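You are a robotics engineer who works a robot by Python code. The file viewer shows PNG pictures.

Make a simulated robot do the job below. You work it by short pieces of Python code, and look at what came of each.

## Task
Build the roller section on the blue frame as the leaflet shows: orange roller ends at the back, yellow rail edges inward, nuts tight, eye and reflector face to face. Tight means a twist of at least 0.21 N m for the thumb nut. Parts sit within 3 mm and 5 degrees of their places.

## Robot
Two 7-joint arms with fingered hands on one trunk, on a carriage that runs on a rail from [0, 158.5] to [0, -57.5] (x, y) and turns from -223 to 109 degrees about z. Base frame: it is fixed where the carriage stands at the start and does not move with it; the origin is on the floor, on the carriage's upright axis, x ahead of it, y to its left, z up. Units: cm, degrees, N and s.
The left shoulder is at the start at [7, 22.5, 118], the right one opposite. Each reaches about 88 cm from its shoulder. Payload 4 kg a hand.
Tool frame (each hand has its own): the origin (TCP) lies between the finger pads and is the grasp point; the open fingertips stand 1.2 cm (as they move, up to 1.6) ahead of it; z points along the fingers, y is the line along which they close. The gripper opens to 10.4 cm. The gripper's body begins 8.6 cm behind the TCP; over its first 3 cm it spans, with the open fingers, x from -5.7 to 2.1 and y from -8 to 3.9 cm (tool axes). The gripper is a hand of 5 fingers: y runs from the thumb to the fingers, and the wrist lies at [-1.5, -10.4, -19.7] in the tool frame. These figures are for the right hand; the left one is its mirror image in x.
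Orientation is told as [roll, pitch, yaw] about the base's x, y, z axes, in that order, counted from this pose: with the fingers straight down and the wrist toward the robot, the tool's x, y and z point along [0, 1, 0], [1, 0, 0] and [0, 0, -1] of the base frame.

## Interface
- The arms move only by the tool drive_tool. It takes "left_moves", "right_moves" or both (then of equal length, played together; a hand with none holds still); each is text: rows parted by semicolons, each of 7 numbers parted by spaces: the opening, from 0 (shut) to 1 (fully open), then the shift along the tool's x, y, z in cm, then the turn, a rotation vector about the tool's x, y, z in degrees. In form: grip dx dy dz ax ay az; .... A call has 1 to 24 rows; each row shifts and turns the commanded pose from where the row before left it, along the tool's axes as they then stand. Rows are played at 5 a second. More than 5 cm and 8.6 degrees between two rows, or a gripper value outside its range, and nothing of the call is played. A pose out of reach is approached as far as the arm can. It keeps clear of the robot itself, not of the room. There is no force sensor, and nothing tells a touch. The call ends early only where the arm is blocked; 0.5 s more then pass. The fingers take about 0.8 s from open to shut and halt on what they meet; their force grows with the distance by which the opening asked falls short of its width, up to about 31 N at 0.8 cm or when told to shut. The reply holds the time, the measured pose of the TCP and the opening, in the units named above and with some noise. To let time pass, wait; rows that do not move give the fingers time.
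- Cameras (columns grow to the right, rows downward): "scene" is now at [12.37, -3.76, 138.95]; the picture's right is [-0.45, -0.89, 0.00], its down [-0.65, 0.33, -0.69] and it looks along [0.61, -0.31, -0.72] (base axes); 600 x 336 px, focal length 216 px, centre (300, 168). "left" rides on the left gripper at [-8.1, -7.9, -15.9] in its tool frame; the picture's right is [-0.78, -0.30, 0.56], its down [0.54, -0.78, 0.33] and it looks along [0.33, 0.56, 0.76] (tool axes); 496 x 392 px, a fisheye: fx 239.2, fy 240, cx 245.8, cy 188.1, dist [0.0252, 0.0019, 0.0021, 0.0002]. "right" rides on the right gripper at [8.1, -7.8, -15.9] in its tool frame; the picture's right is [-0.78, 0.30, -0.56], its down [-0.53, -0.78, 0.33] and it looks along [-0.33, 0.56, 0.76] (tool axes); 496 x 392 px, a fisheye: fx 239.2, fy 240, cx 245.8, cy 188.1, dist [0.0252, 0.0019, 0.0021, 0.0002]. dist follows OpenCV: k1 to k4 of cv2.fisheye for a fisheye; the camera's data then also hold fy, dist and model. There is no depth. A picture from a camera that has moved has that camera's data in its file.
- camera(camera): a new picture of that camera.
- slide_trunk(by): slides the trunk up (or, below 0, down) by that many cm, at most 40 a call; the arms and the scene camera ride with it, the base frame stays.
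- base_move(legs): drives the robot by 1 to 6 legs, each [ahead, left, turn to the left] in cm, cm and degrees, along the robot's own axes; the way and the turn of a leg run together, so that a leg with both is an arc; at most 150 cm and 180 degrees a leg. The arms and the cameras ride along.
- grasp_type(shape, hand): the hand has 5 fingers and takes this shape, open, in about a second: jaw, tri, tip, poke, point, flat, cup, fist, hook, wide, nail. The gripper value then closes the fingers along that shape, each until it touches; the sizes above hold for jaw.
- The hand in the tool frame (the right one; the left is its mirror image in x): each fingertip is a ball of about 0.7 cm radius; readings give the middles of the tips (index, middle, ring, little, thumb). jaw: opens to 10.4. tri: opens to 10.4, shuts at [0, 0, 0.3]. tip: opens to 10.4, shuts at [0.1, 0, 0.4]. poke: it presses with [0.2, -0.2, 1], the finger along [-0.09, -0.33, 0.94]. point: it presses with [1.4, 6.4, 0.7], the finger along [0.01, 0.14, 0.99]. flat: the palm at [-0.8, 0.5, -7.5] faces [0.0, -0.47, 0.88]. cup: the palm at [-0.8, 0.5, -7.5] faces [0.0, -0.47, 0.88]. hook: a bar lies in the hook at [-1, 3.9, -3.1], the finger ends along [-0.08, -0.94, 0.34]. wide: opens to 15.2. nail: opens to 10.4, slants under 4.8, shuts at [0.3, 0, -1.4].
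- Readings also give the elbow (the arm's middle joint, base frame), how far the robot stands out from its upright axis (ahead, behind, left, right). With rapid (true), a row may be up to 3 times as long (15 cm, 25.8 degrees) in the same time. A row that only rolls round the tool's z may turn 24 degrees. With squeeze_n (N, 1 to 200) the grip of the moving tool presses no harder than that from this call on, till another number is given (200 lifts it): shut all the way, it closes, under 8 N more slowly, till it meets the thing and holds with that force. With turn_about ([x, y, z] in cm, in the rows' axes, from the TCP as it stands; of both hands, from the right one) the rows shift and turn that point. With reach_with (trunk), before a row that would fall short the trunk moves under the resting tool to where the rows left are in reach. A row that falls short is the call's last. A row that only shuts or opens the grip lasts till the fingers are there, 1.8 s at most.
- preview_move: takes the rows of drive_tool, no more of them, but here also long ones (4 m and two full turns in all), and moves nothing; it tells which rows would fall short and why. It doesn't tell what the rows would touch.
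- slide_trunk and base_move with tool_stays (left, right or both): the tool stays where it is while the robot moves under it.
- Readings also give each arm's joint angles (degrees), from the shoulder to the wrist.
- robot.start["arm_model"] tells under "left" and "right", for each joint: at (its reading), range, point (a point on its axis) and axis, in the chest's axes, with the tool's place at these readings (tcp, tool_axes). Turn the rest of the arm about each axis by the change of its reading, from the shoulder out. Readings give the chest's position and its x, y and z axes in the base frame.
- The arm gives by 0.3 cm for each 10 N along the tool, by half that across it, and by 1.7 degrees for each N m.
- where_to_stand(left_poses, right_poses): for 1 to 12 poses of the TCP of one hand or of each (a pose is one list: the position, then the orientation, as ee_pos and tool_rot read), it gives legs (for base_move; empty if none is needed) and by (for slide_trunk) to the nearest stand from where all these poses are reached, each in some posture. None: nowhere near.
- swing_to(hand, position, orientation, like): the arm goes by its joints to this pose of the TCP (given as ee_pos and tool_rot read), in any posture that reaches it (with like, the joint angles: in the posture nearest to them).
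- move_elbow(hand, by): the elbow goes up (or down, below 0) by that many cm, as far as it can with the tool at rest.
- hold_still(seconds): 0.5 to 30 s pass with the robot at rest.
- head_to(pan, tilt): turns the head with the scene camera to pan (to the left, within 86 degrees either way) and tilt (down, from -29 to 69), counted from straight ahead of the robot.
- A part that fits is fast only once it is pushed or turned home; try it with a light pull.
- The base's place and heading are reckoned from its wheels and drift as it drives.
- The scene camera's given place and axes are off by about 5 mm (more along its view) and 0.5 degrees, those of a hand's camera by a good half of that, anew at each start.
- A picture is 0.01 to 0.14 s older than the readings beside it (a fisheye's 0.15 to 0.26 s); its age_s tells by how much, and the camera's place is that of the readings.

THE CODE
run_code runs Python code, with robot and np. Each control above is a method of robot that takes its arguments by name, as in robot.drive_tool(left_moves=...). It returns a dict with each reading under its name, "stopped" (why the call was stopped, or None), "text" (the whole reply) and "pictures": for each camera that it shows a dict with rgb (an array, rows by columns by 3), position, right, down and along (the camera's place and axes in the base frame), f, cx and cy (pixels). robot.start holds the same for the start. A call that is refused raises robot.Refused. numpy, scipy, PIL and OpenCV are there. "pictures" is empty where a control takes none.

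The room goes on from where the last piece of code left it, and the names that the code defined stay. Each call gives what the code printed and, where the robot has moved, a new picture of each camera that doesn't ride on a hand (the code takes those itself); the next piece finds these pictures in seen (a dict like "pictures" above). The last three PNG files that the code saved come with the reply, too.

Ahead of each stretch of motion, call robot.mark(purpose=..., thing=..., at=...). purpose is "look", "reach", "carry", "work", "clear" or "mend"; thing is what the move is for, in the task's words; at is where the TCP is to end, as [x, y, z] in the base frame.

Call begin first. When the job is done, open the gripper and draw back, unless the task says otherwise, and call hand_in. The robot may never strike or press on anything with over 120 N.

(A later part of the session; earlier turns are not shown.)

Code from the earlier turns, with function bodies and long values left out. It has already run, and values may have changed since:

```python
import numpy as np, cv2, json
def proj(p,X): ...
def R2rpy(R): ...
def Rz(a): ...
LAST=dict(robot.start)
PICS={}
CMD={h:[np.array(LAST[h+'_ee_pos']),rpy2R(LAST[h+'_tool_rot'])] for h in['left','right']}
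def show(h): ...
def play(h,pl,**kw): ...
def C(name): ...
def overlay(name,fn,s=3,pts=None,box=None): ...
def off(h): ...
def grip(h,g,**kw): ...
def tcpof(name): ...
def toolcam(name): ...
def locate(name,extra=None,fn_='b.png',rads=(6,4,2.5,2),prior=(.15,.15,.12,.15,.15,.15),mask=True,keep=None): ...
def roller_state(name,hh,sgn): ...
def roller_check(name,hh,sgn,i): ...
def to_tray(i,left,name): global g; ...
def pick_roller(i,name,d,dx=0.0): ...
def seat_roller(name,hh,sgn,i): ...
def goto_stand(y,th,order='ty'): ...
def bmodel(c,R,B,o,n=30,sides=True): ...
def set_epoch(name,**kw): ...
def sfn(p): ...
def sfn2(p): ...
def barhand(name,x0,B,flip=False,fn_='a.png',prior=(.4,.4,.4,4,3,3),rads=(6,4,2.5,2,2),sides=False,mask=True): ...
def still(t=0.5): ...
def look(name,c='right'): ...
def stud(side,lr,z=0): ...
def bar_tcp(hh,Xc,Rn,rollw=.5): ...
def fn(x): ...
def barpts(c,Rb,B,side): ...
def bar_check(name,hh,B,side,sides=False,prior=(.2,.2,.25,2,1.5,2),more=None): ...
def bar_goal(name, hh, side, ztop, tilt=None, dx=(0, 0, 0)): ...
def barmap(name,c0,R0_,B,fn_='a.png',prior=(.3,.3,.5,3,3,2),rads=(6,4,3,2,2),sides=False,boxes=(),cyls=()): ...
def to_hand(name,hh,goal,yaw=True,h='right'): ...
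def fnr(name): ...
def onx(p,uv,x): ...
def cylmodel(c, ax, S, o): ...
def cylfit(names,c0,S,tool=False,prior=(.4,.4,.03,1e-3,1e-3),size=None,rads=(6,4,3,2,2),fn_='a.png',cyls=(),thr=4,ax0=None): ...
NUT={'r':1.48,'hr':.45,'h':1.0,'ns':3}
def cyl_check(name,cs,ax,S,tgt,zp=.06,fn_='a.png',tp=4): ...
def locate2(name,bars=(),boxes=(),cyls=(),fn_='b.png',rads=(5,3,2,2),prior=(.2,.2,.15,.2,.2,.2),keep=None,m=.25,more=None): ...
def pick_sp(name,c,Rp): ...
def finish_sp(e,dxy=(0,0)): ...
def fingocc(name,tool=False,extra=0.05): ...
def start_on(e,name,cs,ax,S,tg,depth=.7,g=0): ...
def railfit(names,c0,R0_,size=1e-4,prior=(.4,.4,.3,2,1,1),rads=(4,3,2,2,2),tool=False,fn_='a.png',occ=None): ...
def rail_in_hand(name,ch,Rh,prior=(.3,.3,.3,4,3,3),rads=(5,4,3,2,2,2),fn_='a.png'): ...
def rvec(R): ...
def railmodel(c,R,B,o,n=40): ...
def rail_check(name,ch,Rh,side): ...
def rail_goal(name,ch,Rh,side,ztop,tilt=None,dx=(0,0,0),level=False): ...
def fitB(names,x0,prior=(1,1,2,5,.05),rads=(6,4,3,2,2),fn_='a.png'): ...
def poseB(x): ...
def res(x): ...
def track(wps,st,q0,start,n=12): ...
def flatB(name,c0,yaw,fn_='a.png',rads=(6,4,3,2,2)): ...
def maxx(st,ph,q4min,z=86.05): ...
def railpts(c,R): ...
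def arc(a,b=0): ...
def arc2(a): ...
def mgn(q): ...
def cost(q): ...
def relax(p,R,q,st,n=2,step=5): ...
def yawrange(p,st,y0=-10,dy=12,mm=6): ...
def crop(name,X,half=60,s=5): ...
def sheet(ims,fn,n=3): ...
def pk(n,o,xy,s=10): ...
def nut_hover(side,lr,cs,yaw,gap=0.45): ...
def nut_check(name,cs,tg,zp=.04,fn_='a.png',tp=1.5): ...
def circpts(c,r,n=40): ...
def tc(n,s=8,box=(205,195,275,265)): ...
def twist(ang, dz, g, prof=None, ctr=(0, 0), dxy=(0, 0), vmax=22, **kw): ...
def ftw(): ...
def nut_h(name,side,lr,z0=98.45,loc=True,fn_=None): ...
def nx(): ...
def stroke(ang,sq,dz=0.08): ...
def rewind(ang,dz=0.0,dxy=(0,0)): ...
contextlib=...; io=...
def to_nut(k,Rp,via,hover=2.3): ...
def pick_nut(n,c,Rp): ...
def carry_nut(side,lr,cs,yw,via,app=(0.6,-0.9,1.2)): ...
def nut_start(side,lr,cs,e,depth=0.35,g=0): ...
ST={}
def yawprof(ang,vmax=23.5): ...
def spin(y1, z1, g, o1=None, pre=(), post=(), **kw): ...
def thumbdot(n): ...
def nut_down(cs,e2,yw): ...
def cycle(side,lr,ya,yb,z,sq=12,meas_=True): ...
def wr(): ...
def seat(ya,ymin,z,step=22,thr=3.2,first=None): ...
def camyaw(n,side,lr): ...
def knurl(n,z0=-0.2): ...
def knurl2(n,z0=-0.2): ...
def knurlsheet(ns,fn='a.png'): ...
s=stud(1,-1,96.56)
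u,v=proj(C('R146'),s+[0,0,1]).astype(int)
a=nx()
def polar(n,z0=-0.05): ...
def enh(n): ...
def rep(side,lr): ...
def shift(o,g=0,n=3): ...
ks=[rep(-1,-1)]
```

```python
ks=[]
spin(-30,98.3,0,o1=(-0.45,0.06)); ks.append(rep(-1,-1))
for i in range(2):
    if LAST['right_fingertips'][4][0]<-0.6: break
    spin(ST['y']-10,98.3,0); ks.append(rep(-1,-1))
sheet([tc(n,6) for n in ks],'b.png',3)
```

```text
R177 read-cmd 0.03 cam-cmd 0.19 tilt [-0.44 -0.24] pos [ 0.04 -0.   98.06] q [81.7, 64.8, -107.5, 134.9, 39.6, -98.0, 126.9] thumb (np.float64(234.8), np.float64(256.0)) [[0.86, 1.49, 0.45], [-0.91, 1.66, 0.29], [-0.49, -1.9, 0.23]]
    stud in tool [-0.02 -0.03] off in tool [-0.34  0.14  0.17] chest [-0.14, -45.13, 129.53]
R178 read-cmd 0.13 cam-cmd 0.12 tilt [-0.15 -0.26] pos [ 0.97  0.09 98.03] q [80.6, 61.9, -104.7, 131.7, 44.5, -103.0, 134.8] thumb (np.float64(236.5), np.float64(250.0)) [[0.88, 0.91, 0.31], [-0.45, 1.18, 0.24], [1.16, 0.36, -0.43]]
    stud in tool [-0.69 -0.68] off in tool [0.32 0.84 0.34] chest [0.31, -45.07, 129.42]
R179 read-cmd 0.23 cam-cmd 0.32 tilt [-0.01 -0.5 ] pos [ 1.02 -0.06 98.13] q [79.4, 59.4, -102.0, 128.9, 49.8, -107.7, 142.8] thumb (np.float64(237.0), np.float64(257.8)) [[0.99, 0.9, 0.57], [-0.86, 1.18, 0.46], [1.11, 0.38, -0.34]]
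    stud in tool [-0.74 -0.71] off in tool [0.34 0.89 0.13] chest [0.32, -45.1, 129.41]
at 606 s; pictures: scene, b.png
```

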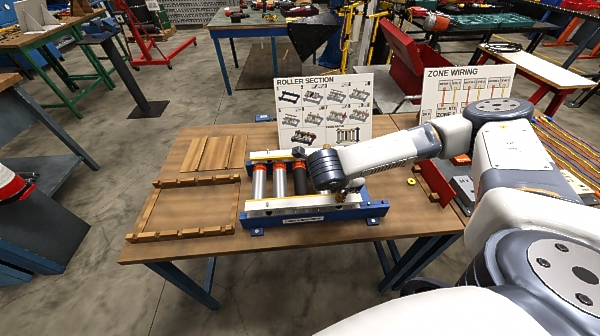

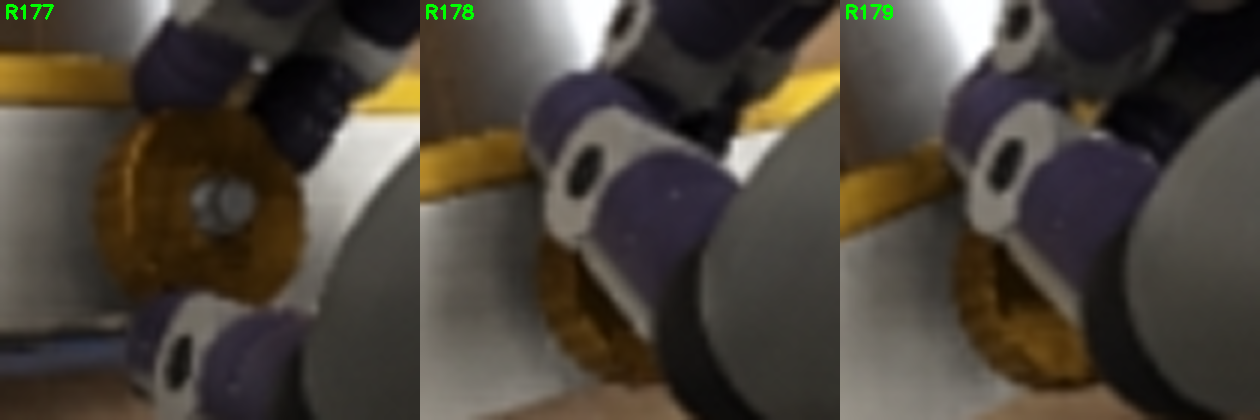

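```python
robot.mark(purpose='look',thing='thumb nut',at=[50.0,-62.2,98.0])
x0,R0_=CMD['right'][0].copy(),CMD['right'][1].copy()
def at(o,z,R=None):
    R=CMD['right'][1] if R is None else R
    p=np.array([*ST['C'],0])-R@[o[0],o[1],0]; p[2]=z; return p
pl=[(x0+[0,0,0.5],R0_,0.10),(x0+[0,0,1.2],R0_,0.16),(at((0.2,-0.5),100.2),R0_,0.3),(at((1.4,-1.7),100.2),R0_,0.37),(at((2.4,-2.6),99.7),R0_,0.37),(at((2.6,-2.75),98.8),R0_,0.37),(at((2.55,-2.75),98.2),R0_,0.37),(at((2.45,-2.75),98.05),R0_,0.37)]
play('right',pl); ST.update(o=np.array([2.45,-2.75]),z=98.05)
ks=[rep(-1,-1)]
sheet([tc(n,7,(185,210,275,300)) for n in ks],'b.png',1)
```

```text
R180 read-cmd 0.13 cam-cmd 0.15 tilt [ 0.14 -0.01] pos [ 0.01 -3.62 97.86] q [77.8, 66.7, -103.1, 131.9, 46.0, -104.3, 140.3] thumb (np.float64(235.2), np.float64(250.2)) [[0.96, 2.6, 0.37], [-0.91, 2.7, 0.41], [-0.04, -2.72, 0.24]]
    stud in tool [ 2.32 -2.78] off in tool [0.24 0.11 0.07] chest [0.1, -45.07, 129.91]
at 609 s; pictures: scene, b.png
```

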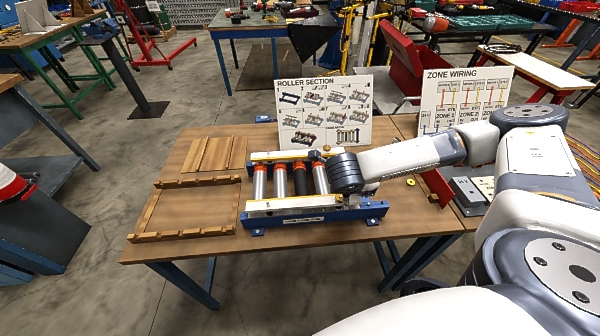

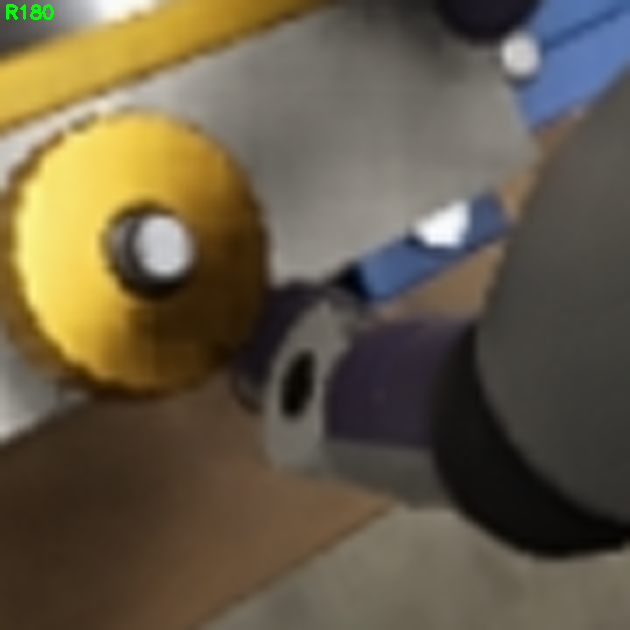

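```python
shift((1.8,-2.75),0.37); ks.append(rep(-1,-1))
shift((1.35,-2.75),0.37); ks.append(rep(-1,-1))
sheet([tc(n,6,(185,210,275,300)) for n in ks],'b.png',3)
```

```text
R181 read-cmd 0.13 cam-cmd 0.28 tilt [ 0.16 -0.17] pos [ 0.36 -3.25 97.8 ] q [77.7, 66.0, -102.9, 131.0, 46.1, -104.3, 140.0] thumb (np.float64(238.8), np.float64(252.8)) [[0.96, 2.6, 0.37], [-0.91, 2.7, 0.41], [-0.24, -2.72, 0.26]]
    stud in tool [ 1.83 -2.71] off in tool [0.1  0.16 0.24] chest [0.05, -45.11, 129.91]
R182 read-cmd 0.23 cam-cmd 0.34 tilt [ 0.11 -0.34] pos [ 0.69 -3.06 97.77] q [77.7, 65.5, -102.7, 130.3, 46.2, -104.2, 139.6] thumb (np.float64(230.5), np.float64(250.0)) [[0.96, 2.6, 0.37], [-0.91, 2.7, 0.41], [-0.54, -2.77, 0.31]]
    stud in tool [ 1.46 -2.78] off in tool [0.01 0.28 0.31] chest [0.05, -45.15, 129.91]
at 612 s; pictures: scene, b.png
```

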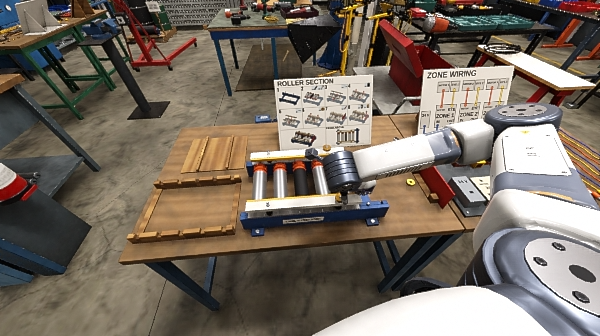

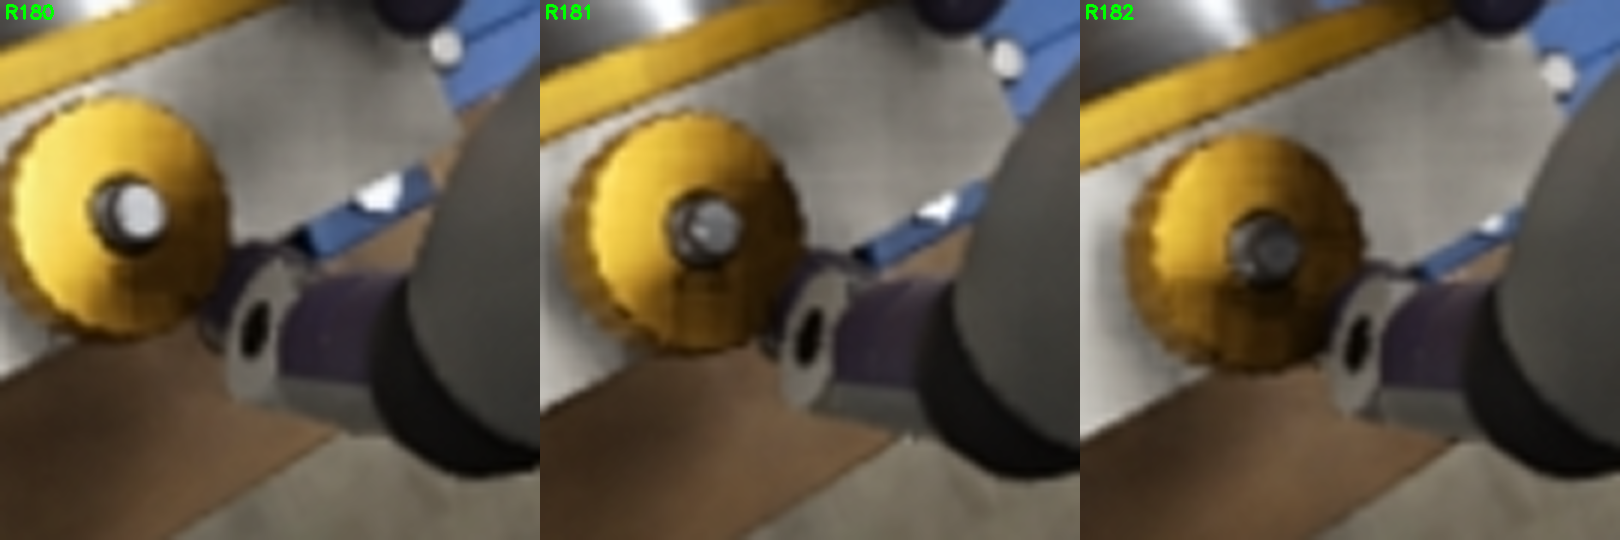

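```python
robot.mark(purpose='work',thing='thumb nut',at=[50.5,-58.0,97.9])
def opath(os_,g,z=None):
    z=ST['z'] if z is None else z
    play('right',[(at(o,z),CMD['right'][1].copy(),g) for o in os_]); ST.update(o=np.array(os_[-1],float),z=z)
def rep2(side,lr):
    n=nx(); look(n)
    with contextlib.redirect_stdout(io.StringIO()): camyaw(n,side,lr)
    t,R=tcpof(n); o=(R.T@(stud(side,lr,t[2])-t))[:2]; th=np.array(LAST['right_fingertips'][4]); d=th[:2]-o
    print(n,'cmd o',ST['o'].round(2),'true o',o.round(2),'give',(o-ST['o']).round(2),'thumb',th,'dist %.2f alpha %.0f'%(np.linalg.norm(d),np.degrees(np.arctan2(d[0],-d[1]))),'z %.2f'%t[2],'lag %.2f'%((R2rpy(R)[2]-R2rpy(CMD['right'][1])[2]+180)%360-180),'off',(R.T@off('right')).round(2)); return n
opath([(2.0,-2.7),(2.5,-2.2),(2.1,-1.1),(1.1,-0.25),(0,-0.05),(-0.8,-0.15),(-1.15,-0.4),(-1.15,-0.65)],0.37,98.08)
ks=[rep2(-1,-1)]
opath([(-1.15,-0.95),(-1.15,-1.25),(-1.15,-1.55)],0.37); ks.append(rep2(-1,-1))
sheet([tc(n,6,(205,200,295,290)) for n in ks],'b.png',2)
```

```text
R183 cmd o [-1.15 -0.65] true o [-1.13 -0.53] give [0.02 0.12] thumb [ 0.07 -2.69  0.28] dist 2.47 alpha 29 z 97.80 lag 0.09 off [0.1  0.23 0.26]
R184 cmd o [-1.15 -1.55] true o [-1.23 -1.37] give [-0.08  0.18] thumb [-0.03 -2.79  0.33] dist 1.86 alpha 40 z 97.84 lag 0.05 off [0.26 0.04 0.22]
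at 615 s; pictures: scene, b.png
```

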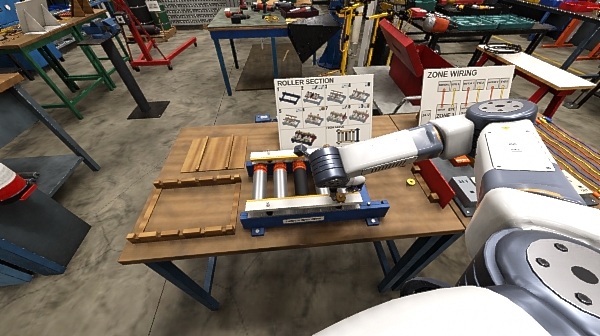

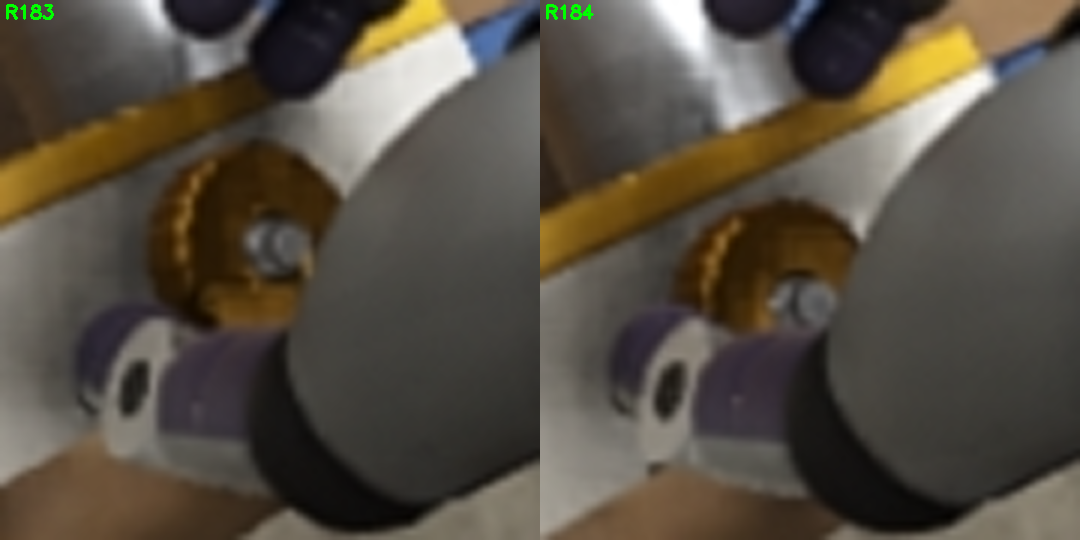

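```python
opath([(-1.1,-1.8),(-1.05,-2.0)],0.37); ks.append(rep2(-1,-1))
th=LAST['right_fingertips'][4]
if th[0]<0.35:
    opath([(-1.05,-2.2),(-1.05,-2.4)],0.37); ks.append(rep2(-1,-1))
sheet([tc(n,6,(205,200,295,290)) for n in ks[1:]],'b.png',3)
```

```text
R185 cmd o [-1.05 -2.  ] true o [-1.18 -1.76] give [-0.13  0.24] thumb [ 0.19 -2.88  0.25] dist 1.77 alpha 51 z 97.85 lag -0.10 off [ 0.24 -0.08  0.09]
R186 cmd o [-1.05 -2.4 ] true o [-1.29 -2.03] give [-0.24  0.37] thumb [ 0.16 -3.01  0.29] dist 1.75 alpha 56 z 97.88 lag -0.06 off [ 0.34 -0.14  0.16]
at 618 s; pictures: scene, b.png
```

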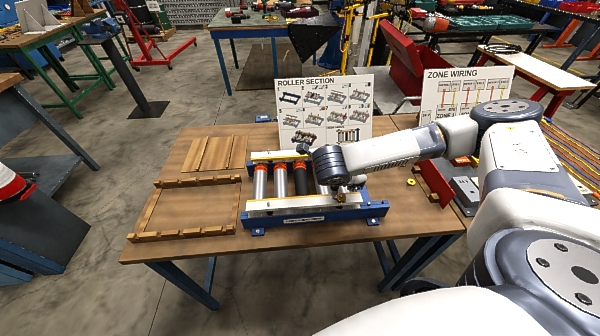

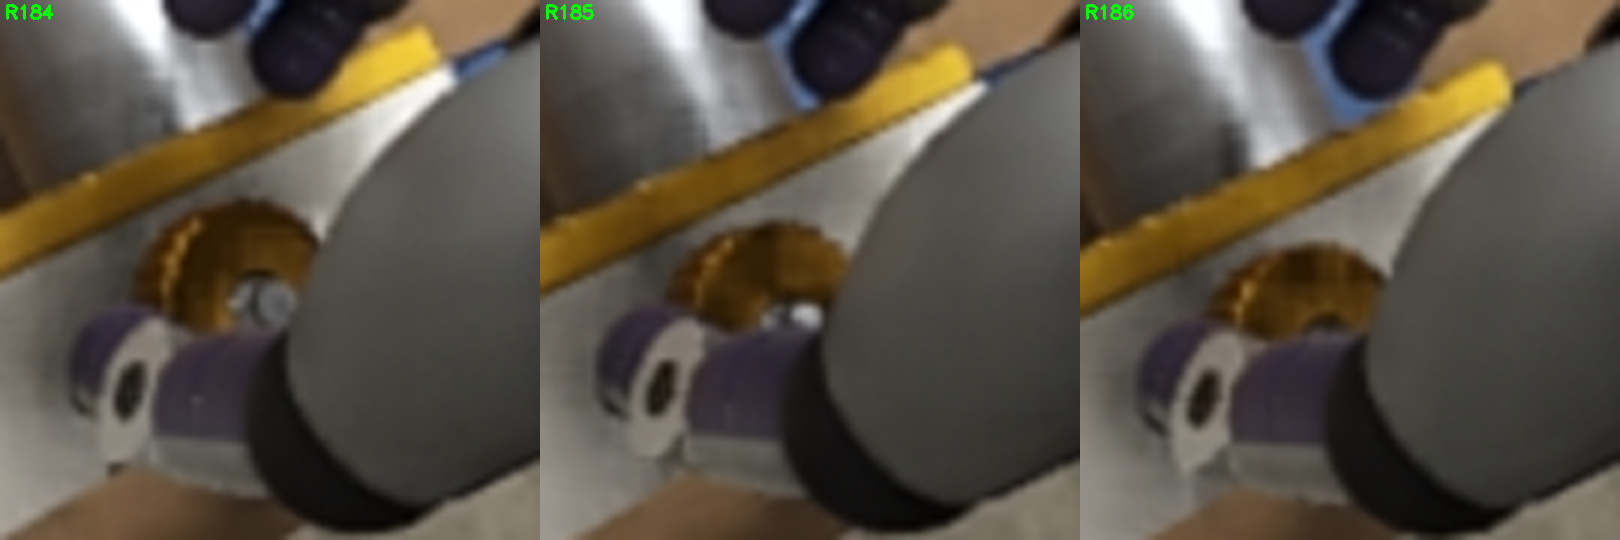

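```python
opath([(-1.1,-1.9),(-1.1,-1.2),(-0.95,-0.7),(-0.82,-0.75),(-0.8,-1.1),(-0.8,-1.45),(-0.8,-1.7)],0.37); ks=[rep2(-1,-1)]
opath([(-0.8,-1.95),(-0.8,-2.2)],0.37); ks.append(rep2(-1,-1))
sheet([tc(n,6,(205,200,295,290)) for n in ks],'b.png',3)
```

```text
R187 cmd o [-0.8 -1.7] true o [-1.08 -1.48] give [-0.28  0.22] thumb [ 0.03 -3.02  0.21] dist 1.89 alpha 36 z 97.91 lag -0.06 off [0.44 0.07 0.25]
R188 cmd o [-0.8 -2.2] true o [-1.02 -1.7 ] give [-0.22  0.5 ] thumb [-0.01 -3.01  0.27] dist 1.66 alpha 38 z 97.85 lag 0.11 off [ 0.41 -0.37  0.12]
at 622 s; pictures: scene, b.png
```

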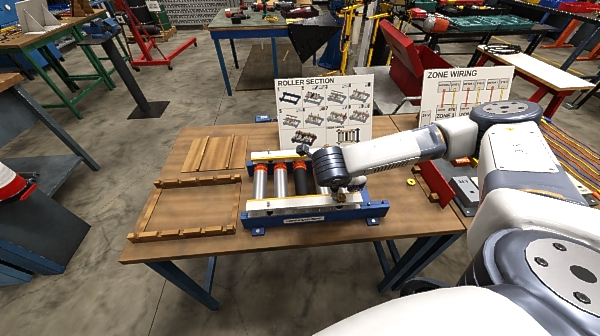

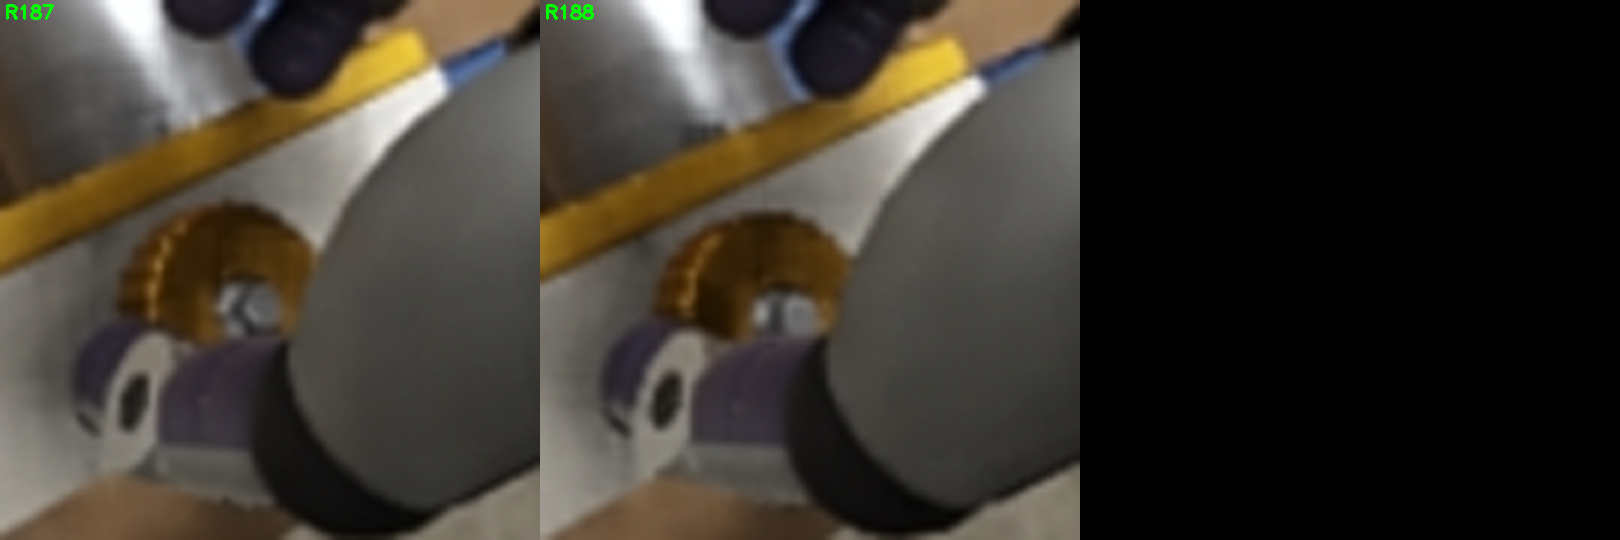

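```python
opath([(-0.8,-2.45),(-0.8,-2.7)],0.37); ks.append(rep2(-1,-1)); show('right')
sheet([tc(n,6,(205,200,295,290)) for n in ks],'b.png',3)
```

```text
R189 cmd o [-0.8 -2.7] true o [-1.36 -2.1 ] give [-0.56  0.6 ] thumb [ 0.45 -2.45  0.26] dist 1.85 alpha 79 z 97.84 lag -0.19 off [ 0.7  -0.31  0.05]
right t 623.6 pos [ 52.14 -59.49  98.04] rot [0.6, 0.3, -50.1] gap 3.66 | meas-cmd [ 0.34  0.68 -0.04] [ 0.62 -0.27 -0.07] 
   q [78.4, 61.8, -101.1, 126.5, 48.3, -104.3, 139.5] elbow [41.8, -83.92, 125.86] chest [0.08, -44.8, 129.69]
at 624 s; pictures: scene, b.png
```

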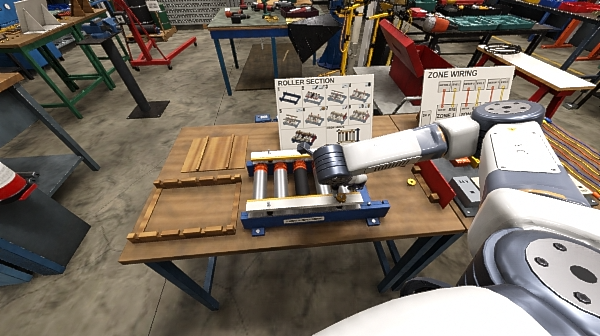

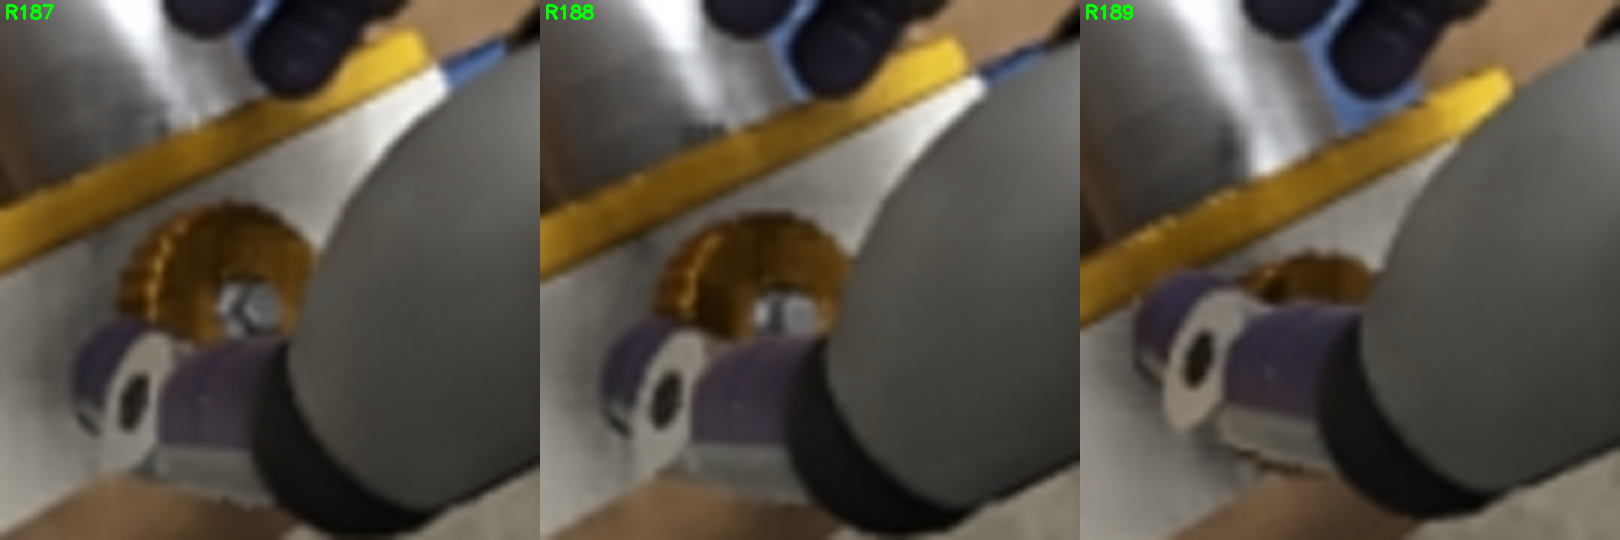

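```python
opath([(-1.6,-2.35),(-2.3,-1.9),(-2.15,-1.1),(-1.5,-0.5),(-0.9,-0.4),(-0.62,-0.55),(-0.6,-0.9)],0.37); ks=[rep2(-1,-1)]
opath([(-0.6,-1.3),(-0.6,-1.7),(-0.6,-2.0),(-0.6,-2.2)],0.37); ks.append(rep2(-1,-1))
sheet([tc(n,6,(205,200,295,290)) for n in ks],'b.png',3)
```

```text
R190 cmd o [-0.6 -0.9] true o [-0.65 -0.87] give [-0.05  0.03] thumb [-0.03 -2.72  0.27] dist 1.95 alpha 19 z 97.87 lag 0.13 off [0.3  0.14 0.18]
R191 cmd o [-0.6 -2.2] true o [-0.84 -1.92] give [-0.24  0.28] thumb [ 0.41 -3.07  0.38] dist 1.70 alpha 47 z 97.85 lag -0.03 off [ 0.45 -0.02  0.18]
at 628 s; pictures: scene, b.png
```

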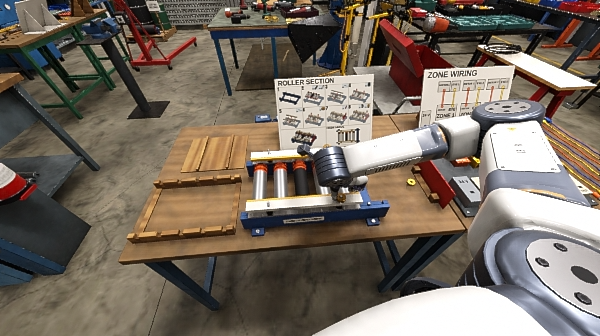

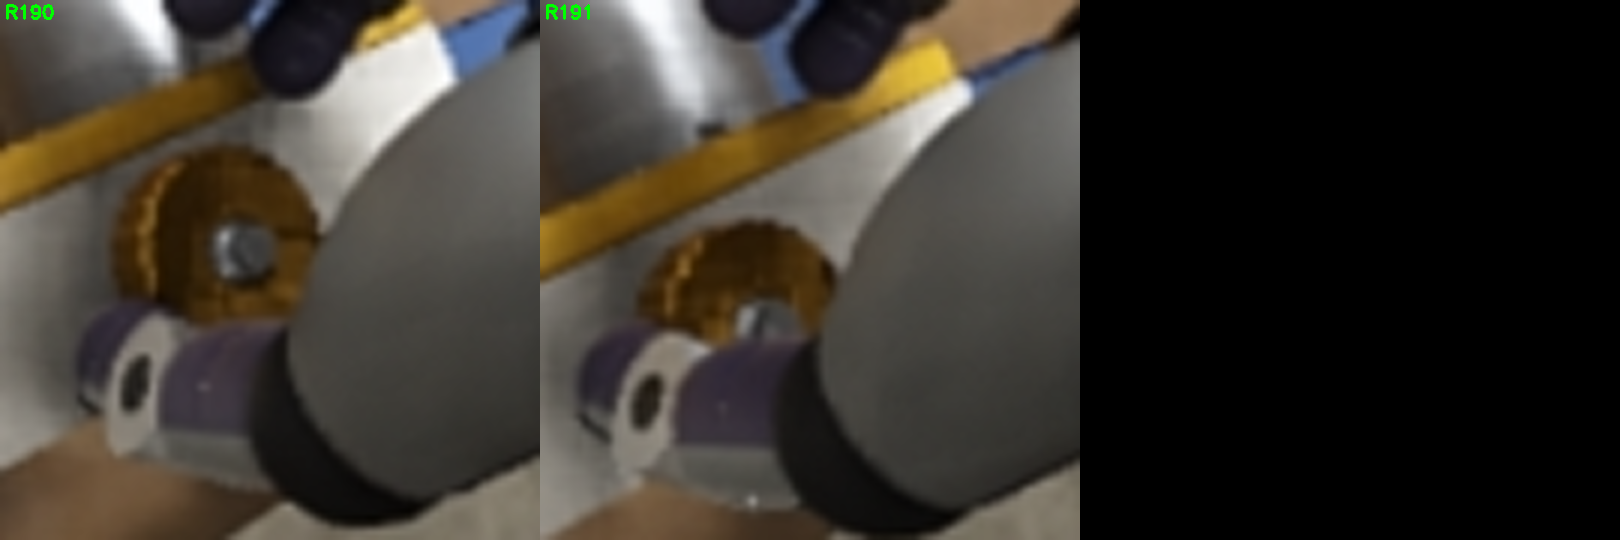

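```python
def nutview(n,side,lr,ztop=98.05,s=130,half=2.0):
    p=C(n); c0=stud(side,lr,ztop)
    with contextlib.redirect_stdout(io.StringIO()):
        t,R=tcpof(n); big=[(t+R@np.array([-0.5,-4.6,-3.5]),t+R@np.array([-0.8,-4.4,-9]),1.9)]
        c,_=cylfit(n,c0,NUT,prior=(.12,.12,.01,1e-3,1e-3),rads=(3,2,2),fn_=None,cyls=big)
    xs=np.arange(-half,half,1/s); Xg,Yg=np.meshgrid(xs,xs); X=np.stack([c[0]-Yg,c[1]-Xg,0*Xg+c[2]],-1).reshape(-1,3)
    uv=proj(p,X).reshape(*Xg.shape,2).astype(np.float32); im=cv2.remap(PICS[n]['rgb'],uv[...,0],uv[...,1],cv2.INTER_LANCZOS4)
    im=np.clip(im.astype(float)*1.7,0,255).astype(np.uint8).copy(); m=int(half*s)
    for a in range(0,360,15):
        d=np.array([np.cos(np.radians(a)),np.sin(np.radians(a))]); cv2.line(im,tuple((m+d*1.05*s).astype(int)),tuple((m+d*1.15*s).astype(int)),(0,255,255),1)
    cv2.putText(im,'%s %s'%(n,(c-c0)[:2].round(2)),(3,18),0,.6,(0,255,0),2); return im
sheet([nutview('R%d'%i,-1,-1) for i in (183,184,185,186,187,188,190,191,172)],'a.png',3)
```

```text
at 628 s; pictures: a.png
```

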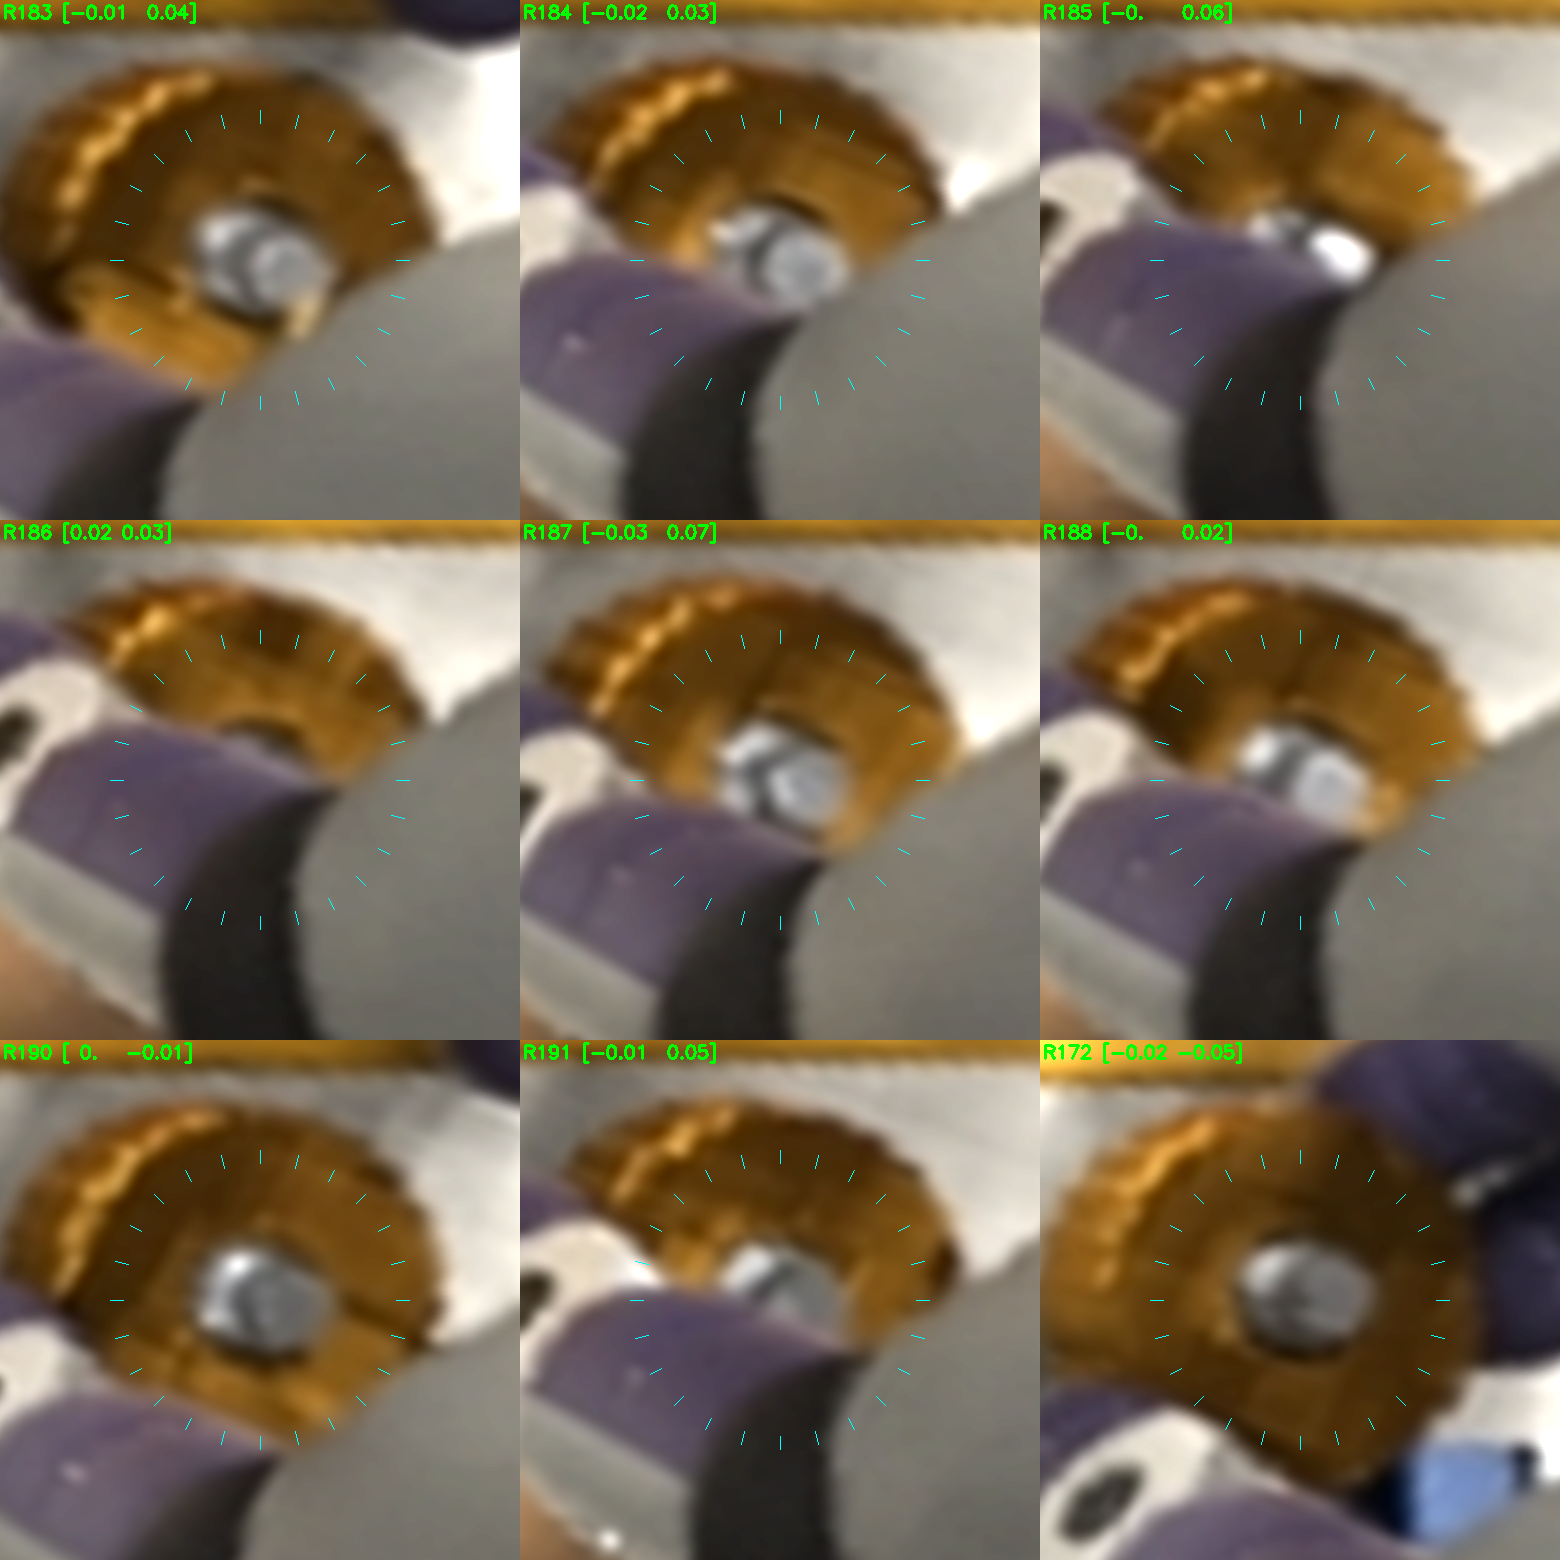

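```python
opath([(-1.0,-1.7),(-1.15,-1.0),(-0.8,-0.5),(-0.3,-0.4),(-0.1,-0.55),(-0.1,-0.9),(-0.1,-1.3),(-0.1,-1.7),(-0.1,-2.0)],0.37); ks=[rep2(-1,-1)]
sheet([tc(n,6,(205,200,295,290)) for n in ks],'b.png',1)
```

```text
R192 cmd o [-0.1 -2. ] true o [-0.34 -1.64] give [-0.24  0.36] thumb [ 0.18 -3.35  0.41] dist 1.79 alpha 17 z 97.86 lag 0.12 off [ 0.29 -0.08  0.26]
at 630 s; pictures: scene, b.png
```

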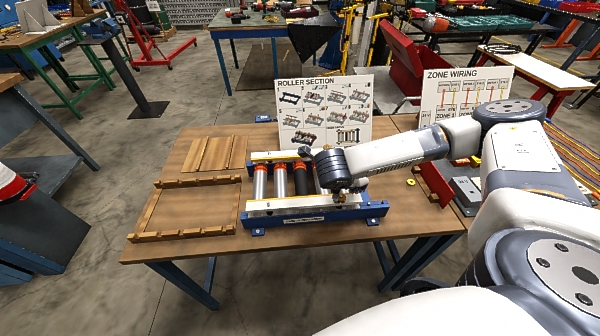

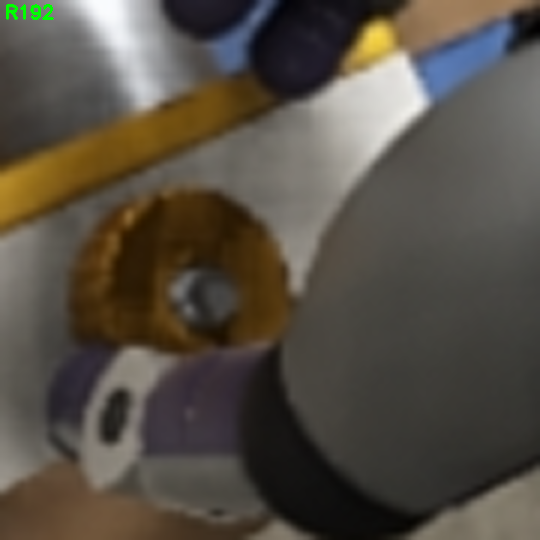

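```python
for ox in (-0.3,-0.5,-0.7,-0.9):
    opath([(ox+0.1,-2.0),(ox,-2.0)],0.37); ks.append(rep2(-1,-1))
sheet([nutview(n,-1,-1) for n in ks],'a.png',3)
```

```text
R193 cmd o [-0.3 -2. ] true o [-0.53 -1.59] give [-0.23  0.41] thumb [ 0.22 -3.31  0.32] dist 1.87 alpha 24 z 97.82 lag 0.04 off [ 0.23 -0.09  0.24]
R194 cmd o [-0.5 -2. ] true o [-0.69 -1.59] give [-0.19  0.41] thumb [ 0.21 -3.19  0.3 ] dist 1.83 alpha 29 z 97.84 lag -0.04 off [ 0.35 -0.06  0.26]
R195 cmd o [-0.7 -2. ] true o [-0.92 -1.59] give [-0.22  0.41] thumb [ 0.14 -2.96  0.3 ] dist 1.74 alpha 38 z 97.86 lag -0.06 off [ 0.22 -0.17  0.1 ]
R196 cmd o [-0.9 -2. ] true o [-1.2 -1.5] give [-0.3  0.5] thumb [ 0.06 -2.69  0.34] dist 1.73 alpha 47 z 97.82 lag -0.07 off [ 0.31 -0.24  0.18]
at 636 s; pictures: scene, a.png
```

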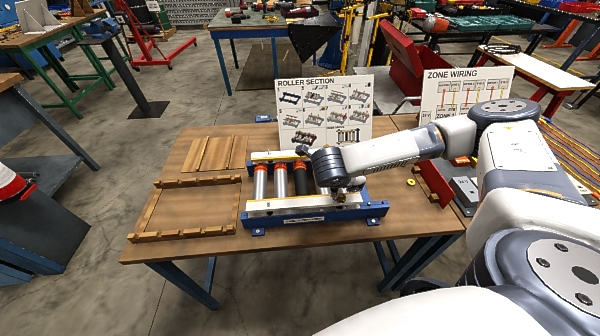

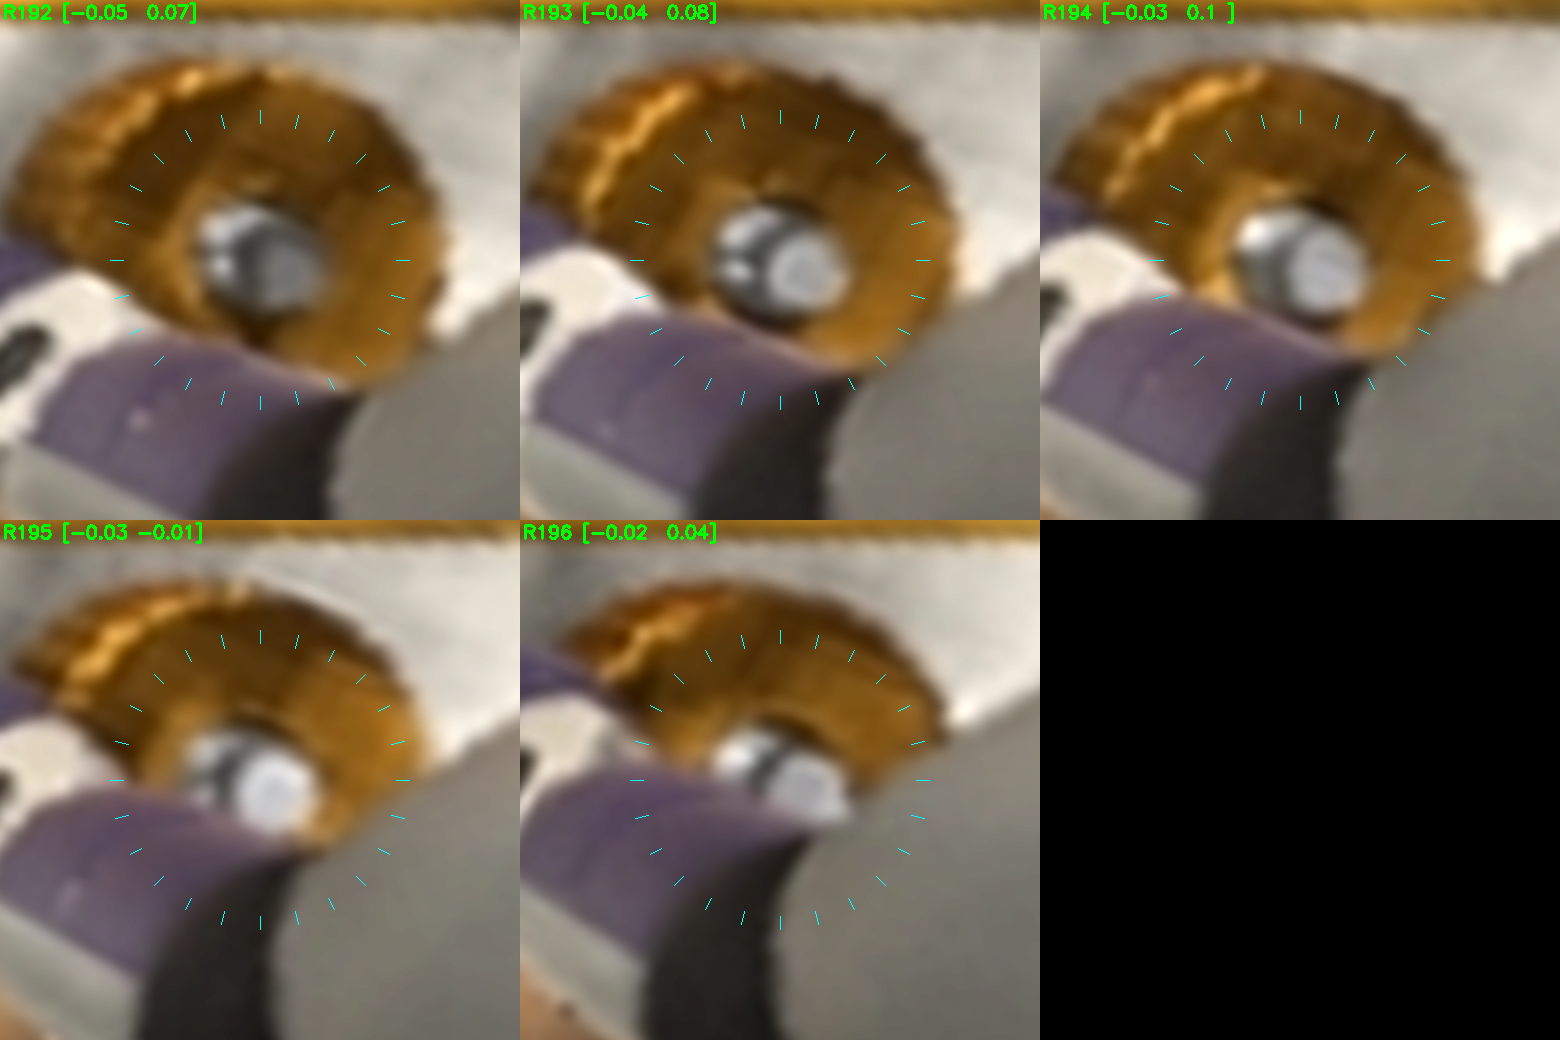

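```python
opath([(-1.3,-1.5),(-1.3,-0.8),(-0.9,-0.3)],0.37)
spin(-12,98.1,0.37,o1=(0.1,0.1),post=(0,),squeeze_n=30)
def rep3(side,lr):
    n=nx(); look(n)
    with contextlib.redirect_stdout(io.StringIO()): camyaw(n,side,lr)
    t,R=tcpof(n); print(n,'cmd z %.2f'%CMD['right'][0][2],'true z %.2f'%t[2],'read z',LAST['right_ee_pos'][2],'stud in tool',(R.T@(stud(side,lr,t[2])-t))[:2].round(2),'lag %.2f'%((R2rpy(R)[2]-R2rpy(CMD['right'][1])[2]+180)%360-180),'gap',LAST['right_finger_gap'],np.array(LAST['right_fingertips'])[[0,1,4]].tolist(),'chest',LAST['chest position'][2]); return n
ks=[rep3(-1,-1)]; z00=ST['z']
for dz in (0.5,1.0):
    for zz in (dz-0.25,dz): pass
    play('right',[(at(ST['o'],z00+dz-0.25),CMD['right'][1].copy(),0),(at(ST['o'],z00+dz),CMD['right'][1].copy(),0)]); ST['z']=z00+dz; ks.append(rep3(-1,-1))
    if tcpof(ks[-1])[0][2]-tcpof(ks[0])[0][2]>0.3: break
sheet([tc(n,6) for n in ks],'b.png',3)
```

```text
Traceback (most recent call last):
  File "code211", line 2, in <module>
    spin(-12,98.1,0.37,o1=(0.1,0.1),post=(0,),squeeze_n=30)
    ~~~~^^^^^^^^^^^^^^^^^^^^^^^^^^^^^^^^^^^^^^^^^^^^^^^^^^^
  File "code188", line 19, in spin
    return play('right',pl,**kw)
  File "code7", line 47, in play
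    r=upd(robot.drive_tool(**{h+'_moves':'; '.join(rows(CMD[h],ch))},**kw))
          ~~~~~~~~~~~~~~~~^^^^^^^^^^^^^^^^^^^^^^^^^^^^^^^^^^^^^^^^^^^^^^^^
Refused: row 2 steps farther than a row can; nothing moved
at 637 s; pictures: scene
```

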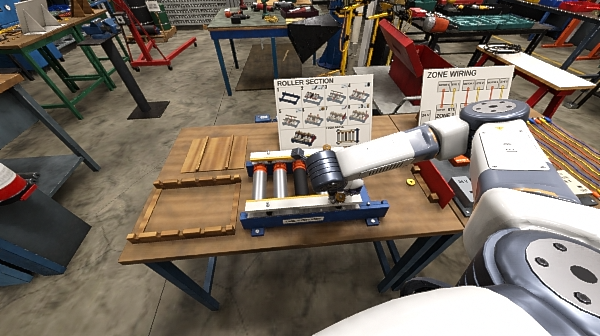

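```python
ST.update(y=-50,z=98.08,o=np.array([-0.9,-0.3])); print(R2rpy(CMD['right'][1]).round(1),(CMD['right'][0]-at(ST['o'],ST['z'])).round(3))
def spin(y1,z1,g,o1=None,pre=(),post=(),fs=None,**kw):
    y0,z0,o0=ST['y'],ST['z'],ST['o']; o1=o0 if o1 is None else np.array(o1,float)
    pl=[(CMD['right'][0].copy(),CMD['right'][1].copy(),g_) for g_ in pre]
    if fs is None:
        fs=yawprof(y1-y0)
        if max(np.linalg.norm(o1-o0),abs(z1-z0))/len(fs)>0.12: n=max(2,int(np.ceil(abs(y1-y0)/8.))); fs=np.arange(1,n+1)/n
    for f in fs:
        R=ST['R']@Rz(-(y0+(y1-y0)*f-ST['y0'])); o=o0+(o1-o0)*f
        p=np.array([*ST['C'],0])-R@[o[0],o[1],0]; p[2]=z0+(z1-z0)*f; pl.append((p,R,g))
    pl+=[(pl[-1][0],pl[-1][1],g_) for g_ in post]
    r=play('right',pl,**kw); ST.update(y=y1,z=z1,o=o1)
    if y1<y0 and g==0: ST['sum']+=y0-y1
    return r
spin(-12,98.1,0.37,o1=(0.1,0.1),post=(0,),squeeze_n=30)
def rep3(side,lr):
    n=nx(); look(n)
    with contextlib.redirect_stdout(io.StringIO()): camyaw(n,side,lr)
    t,R=tcpof(n); print(n,'cmd z %.2f'%CMD['right'][0][2],'true z %.2f'%t[2],'read z',LAST['right_ee_pos'][2],'stud in tool',(R.T@(stud(side,lr,t[2])-t))[:2].round(2),'lag %.2f'%((R2rpy(R)[2]-R2rpy(CMD['right'][1])[2]+180)%360-180),'gap',LAST['right_finger_gap'],np.array(LAST['right_fingertips'])[[0,1,4]].tolist(),'chest',LAST['chest position'][2]); return n
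ks=[rep3(-1,-1)]; z00=ST['z']
for dz in (0.5,1.0):
    play('right',[(at(ST['o'],z00+dz-0.25),CMD['right'][1].copy(),0),(at(ST['o'],z00+dz),CMD['right'][1].copy(),0)]); ST['z']=z00+dz; ks.append(rep3(-1,-1))
    if tcpof(ks[-1])[0][2]-tcpof(ks[0])[0][2]>0.35: break
sheet([tc(n,6) for n in ks],'b.png',3)
```

```text
[  0.   0. -50.] [0. 0. 0.]
R197 cmd z 98.10 true z 97.88 read z 97.89 stud in tool [0.16 0.11] lag 0.27 gap 1.37 [[0.98, 1.35, 0.33], [-0.85, 1.22, 0.28], [-0.02, -1.65, 0.23]] chest 129.74
R198 cmd z 98.60 true z 97.99 read z 97.93 stud in tool [0.36 0.03] lag -0.04 gap 1.1 [[1.17, 1.27, 0.33], [-0.63, 1.2, 0.33], [0.19, -1.65, 0.35]] chest 129.84
R199 cmd z 99.10 true z 98.13 read z 98.1 stud in tool [0.37 0.07] lag 0.02 gap 1.04 [[1.01, 1.52, 0.39], [-0.63, 1.2, 0.33], [0.19, -1.65, 0.35]] chest 129.86
at 643 s; pictures: scene, b.png
```

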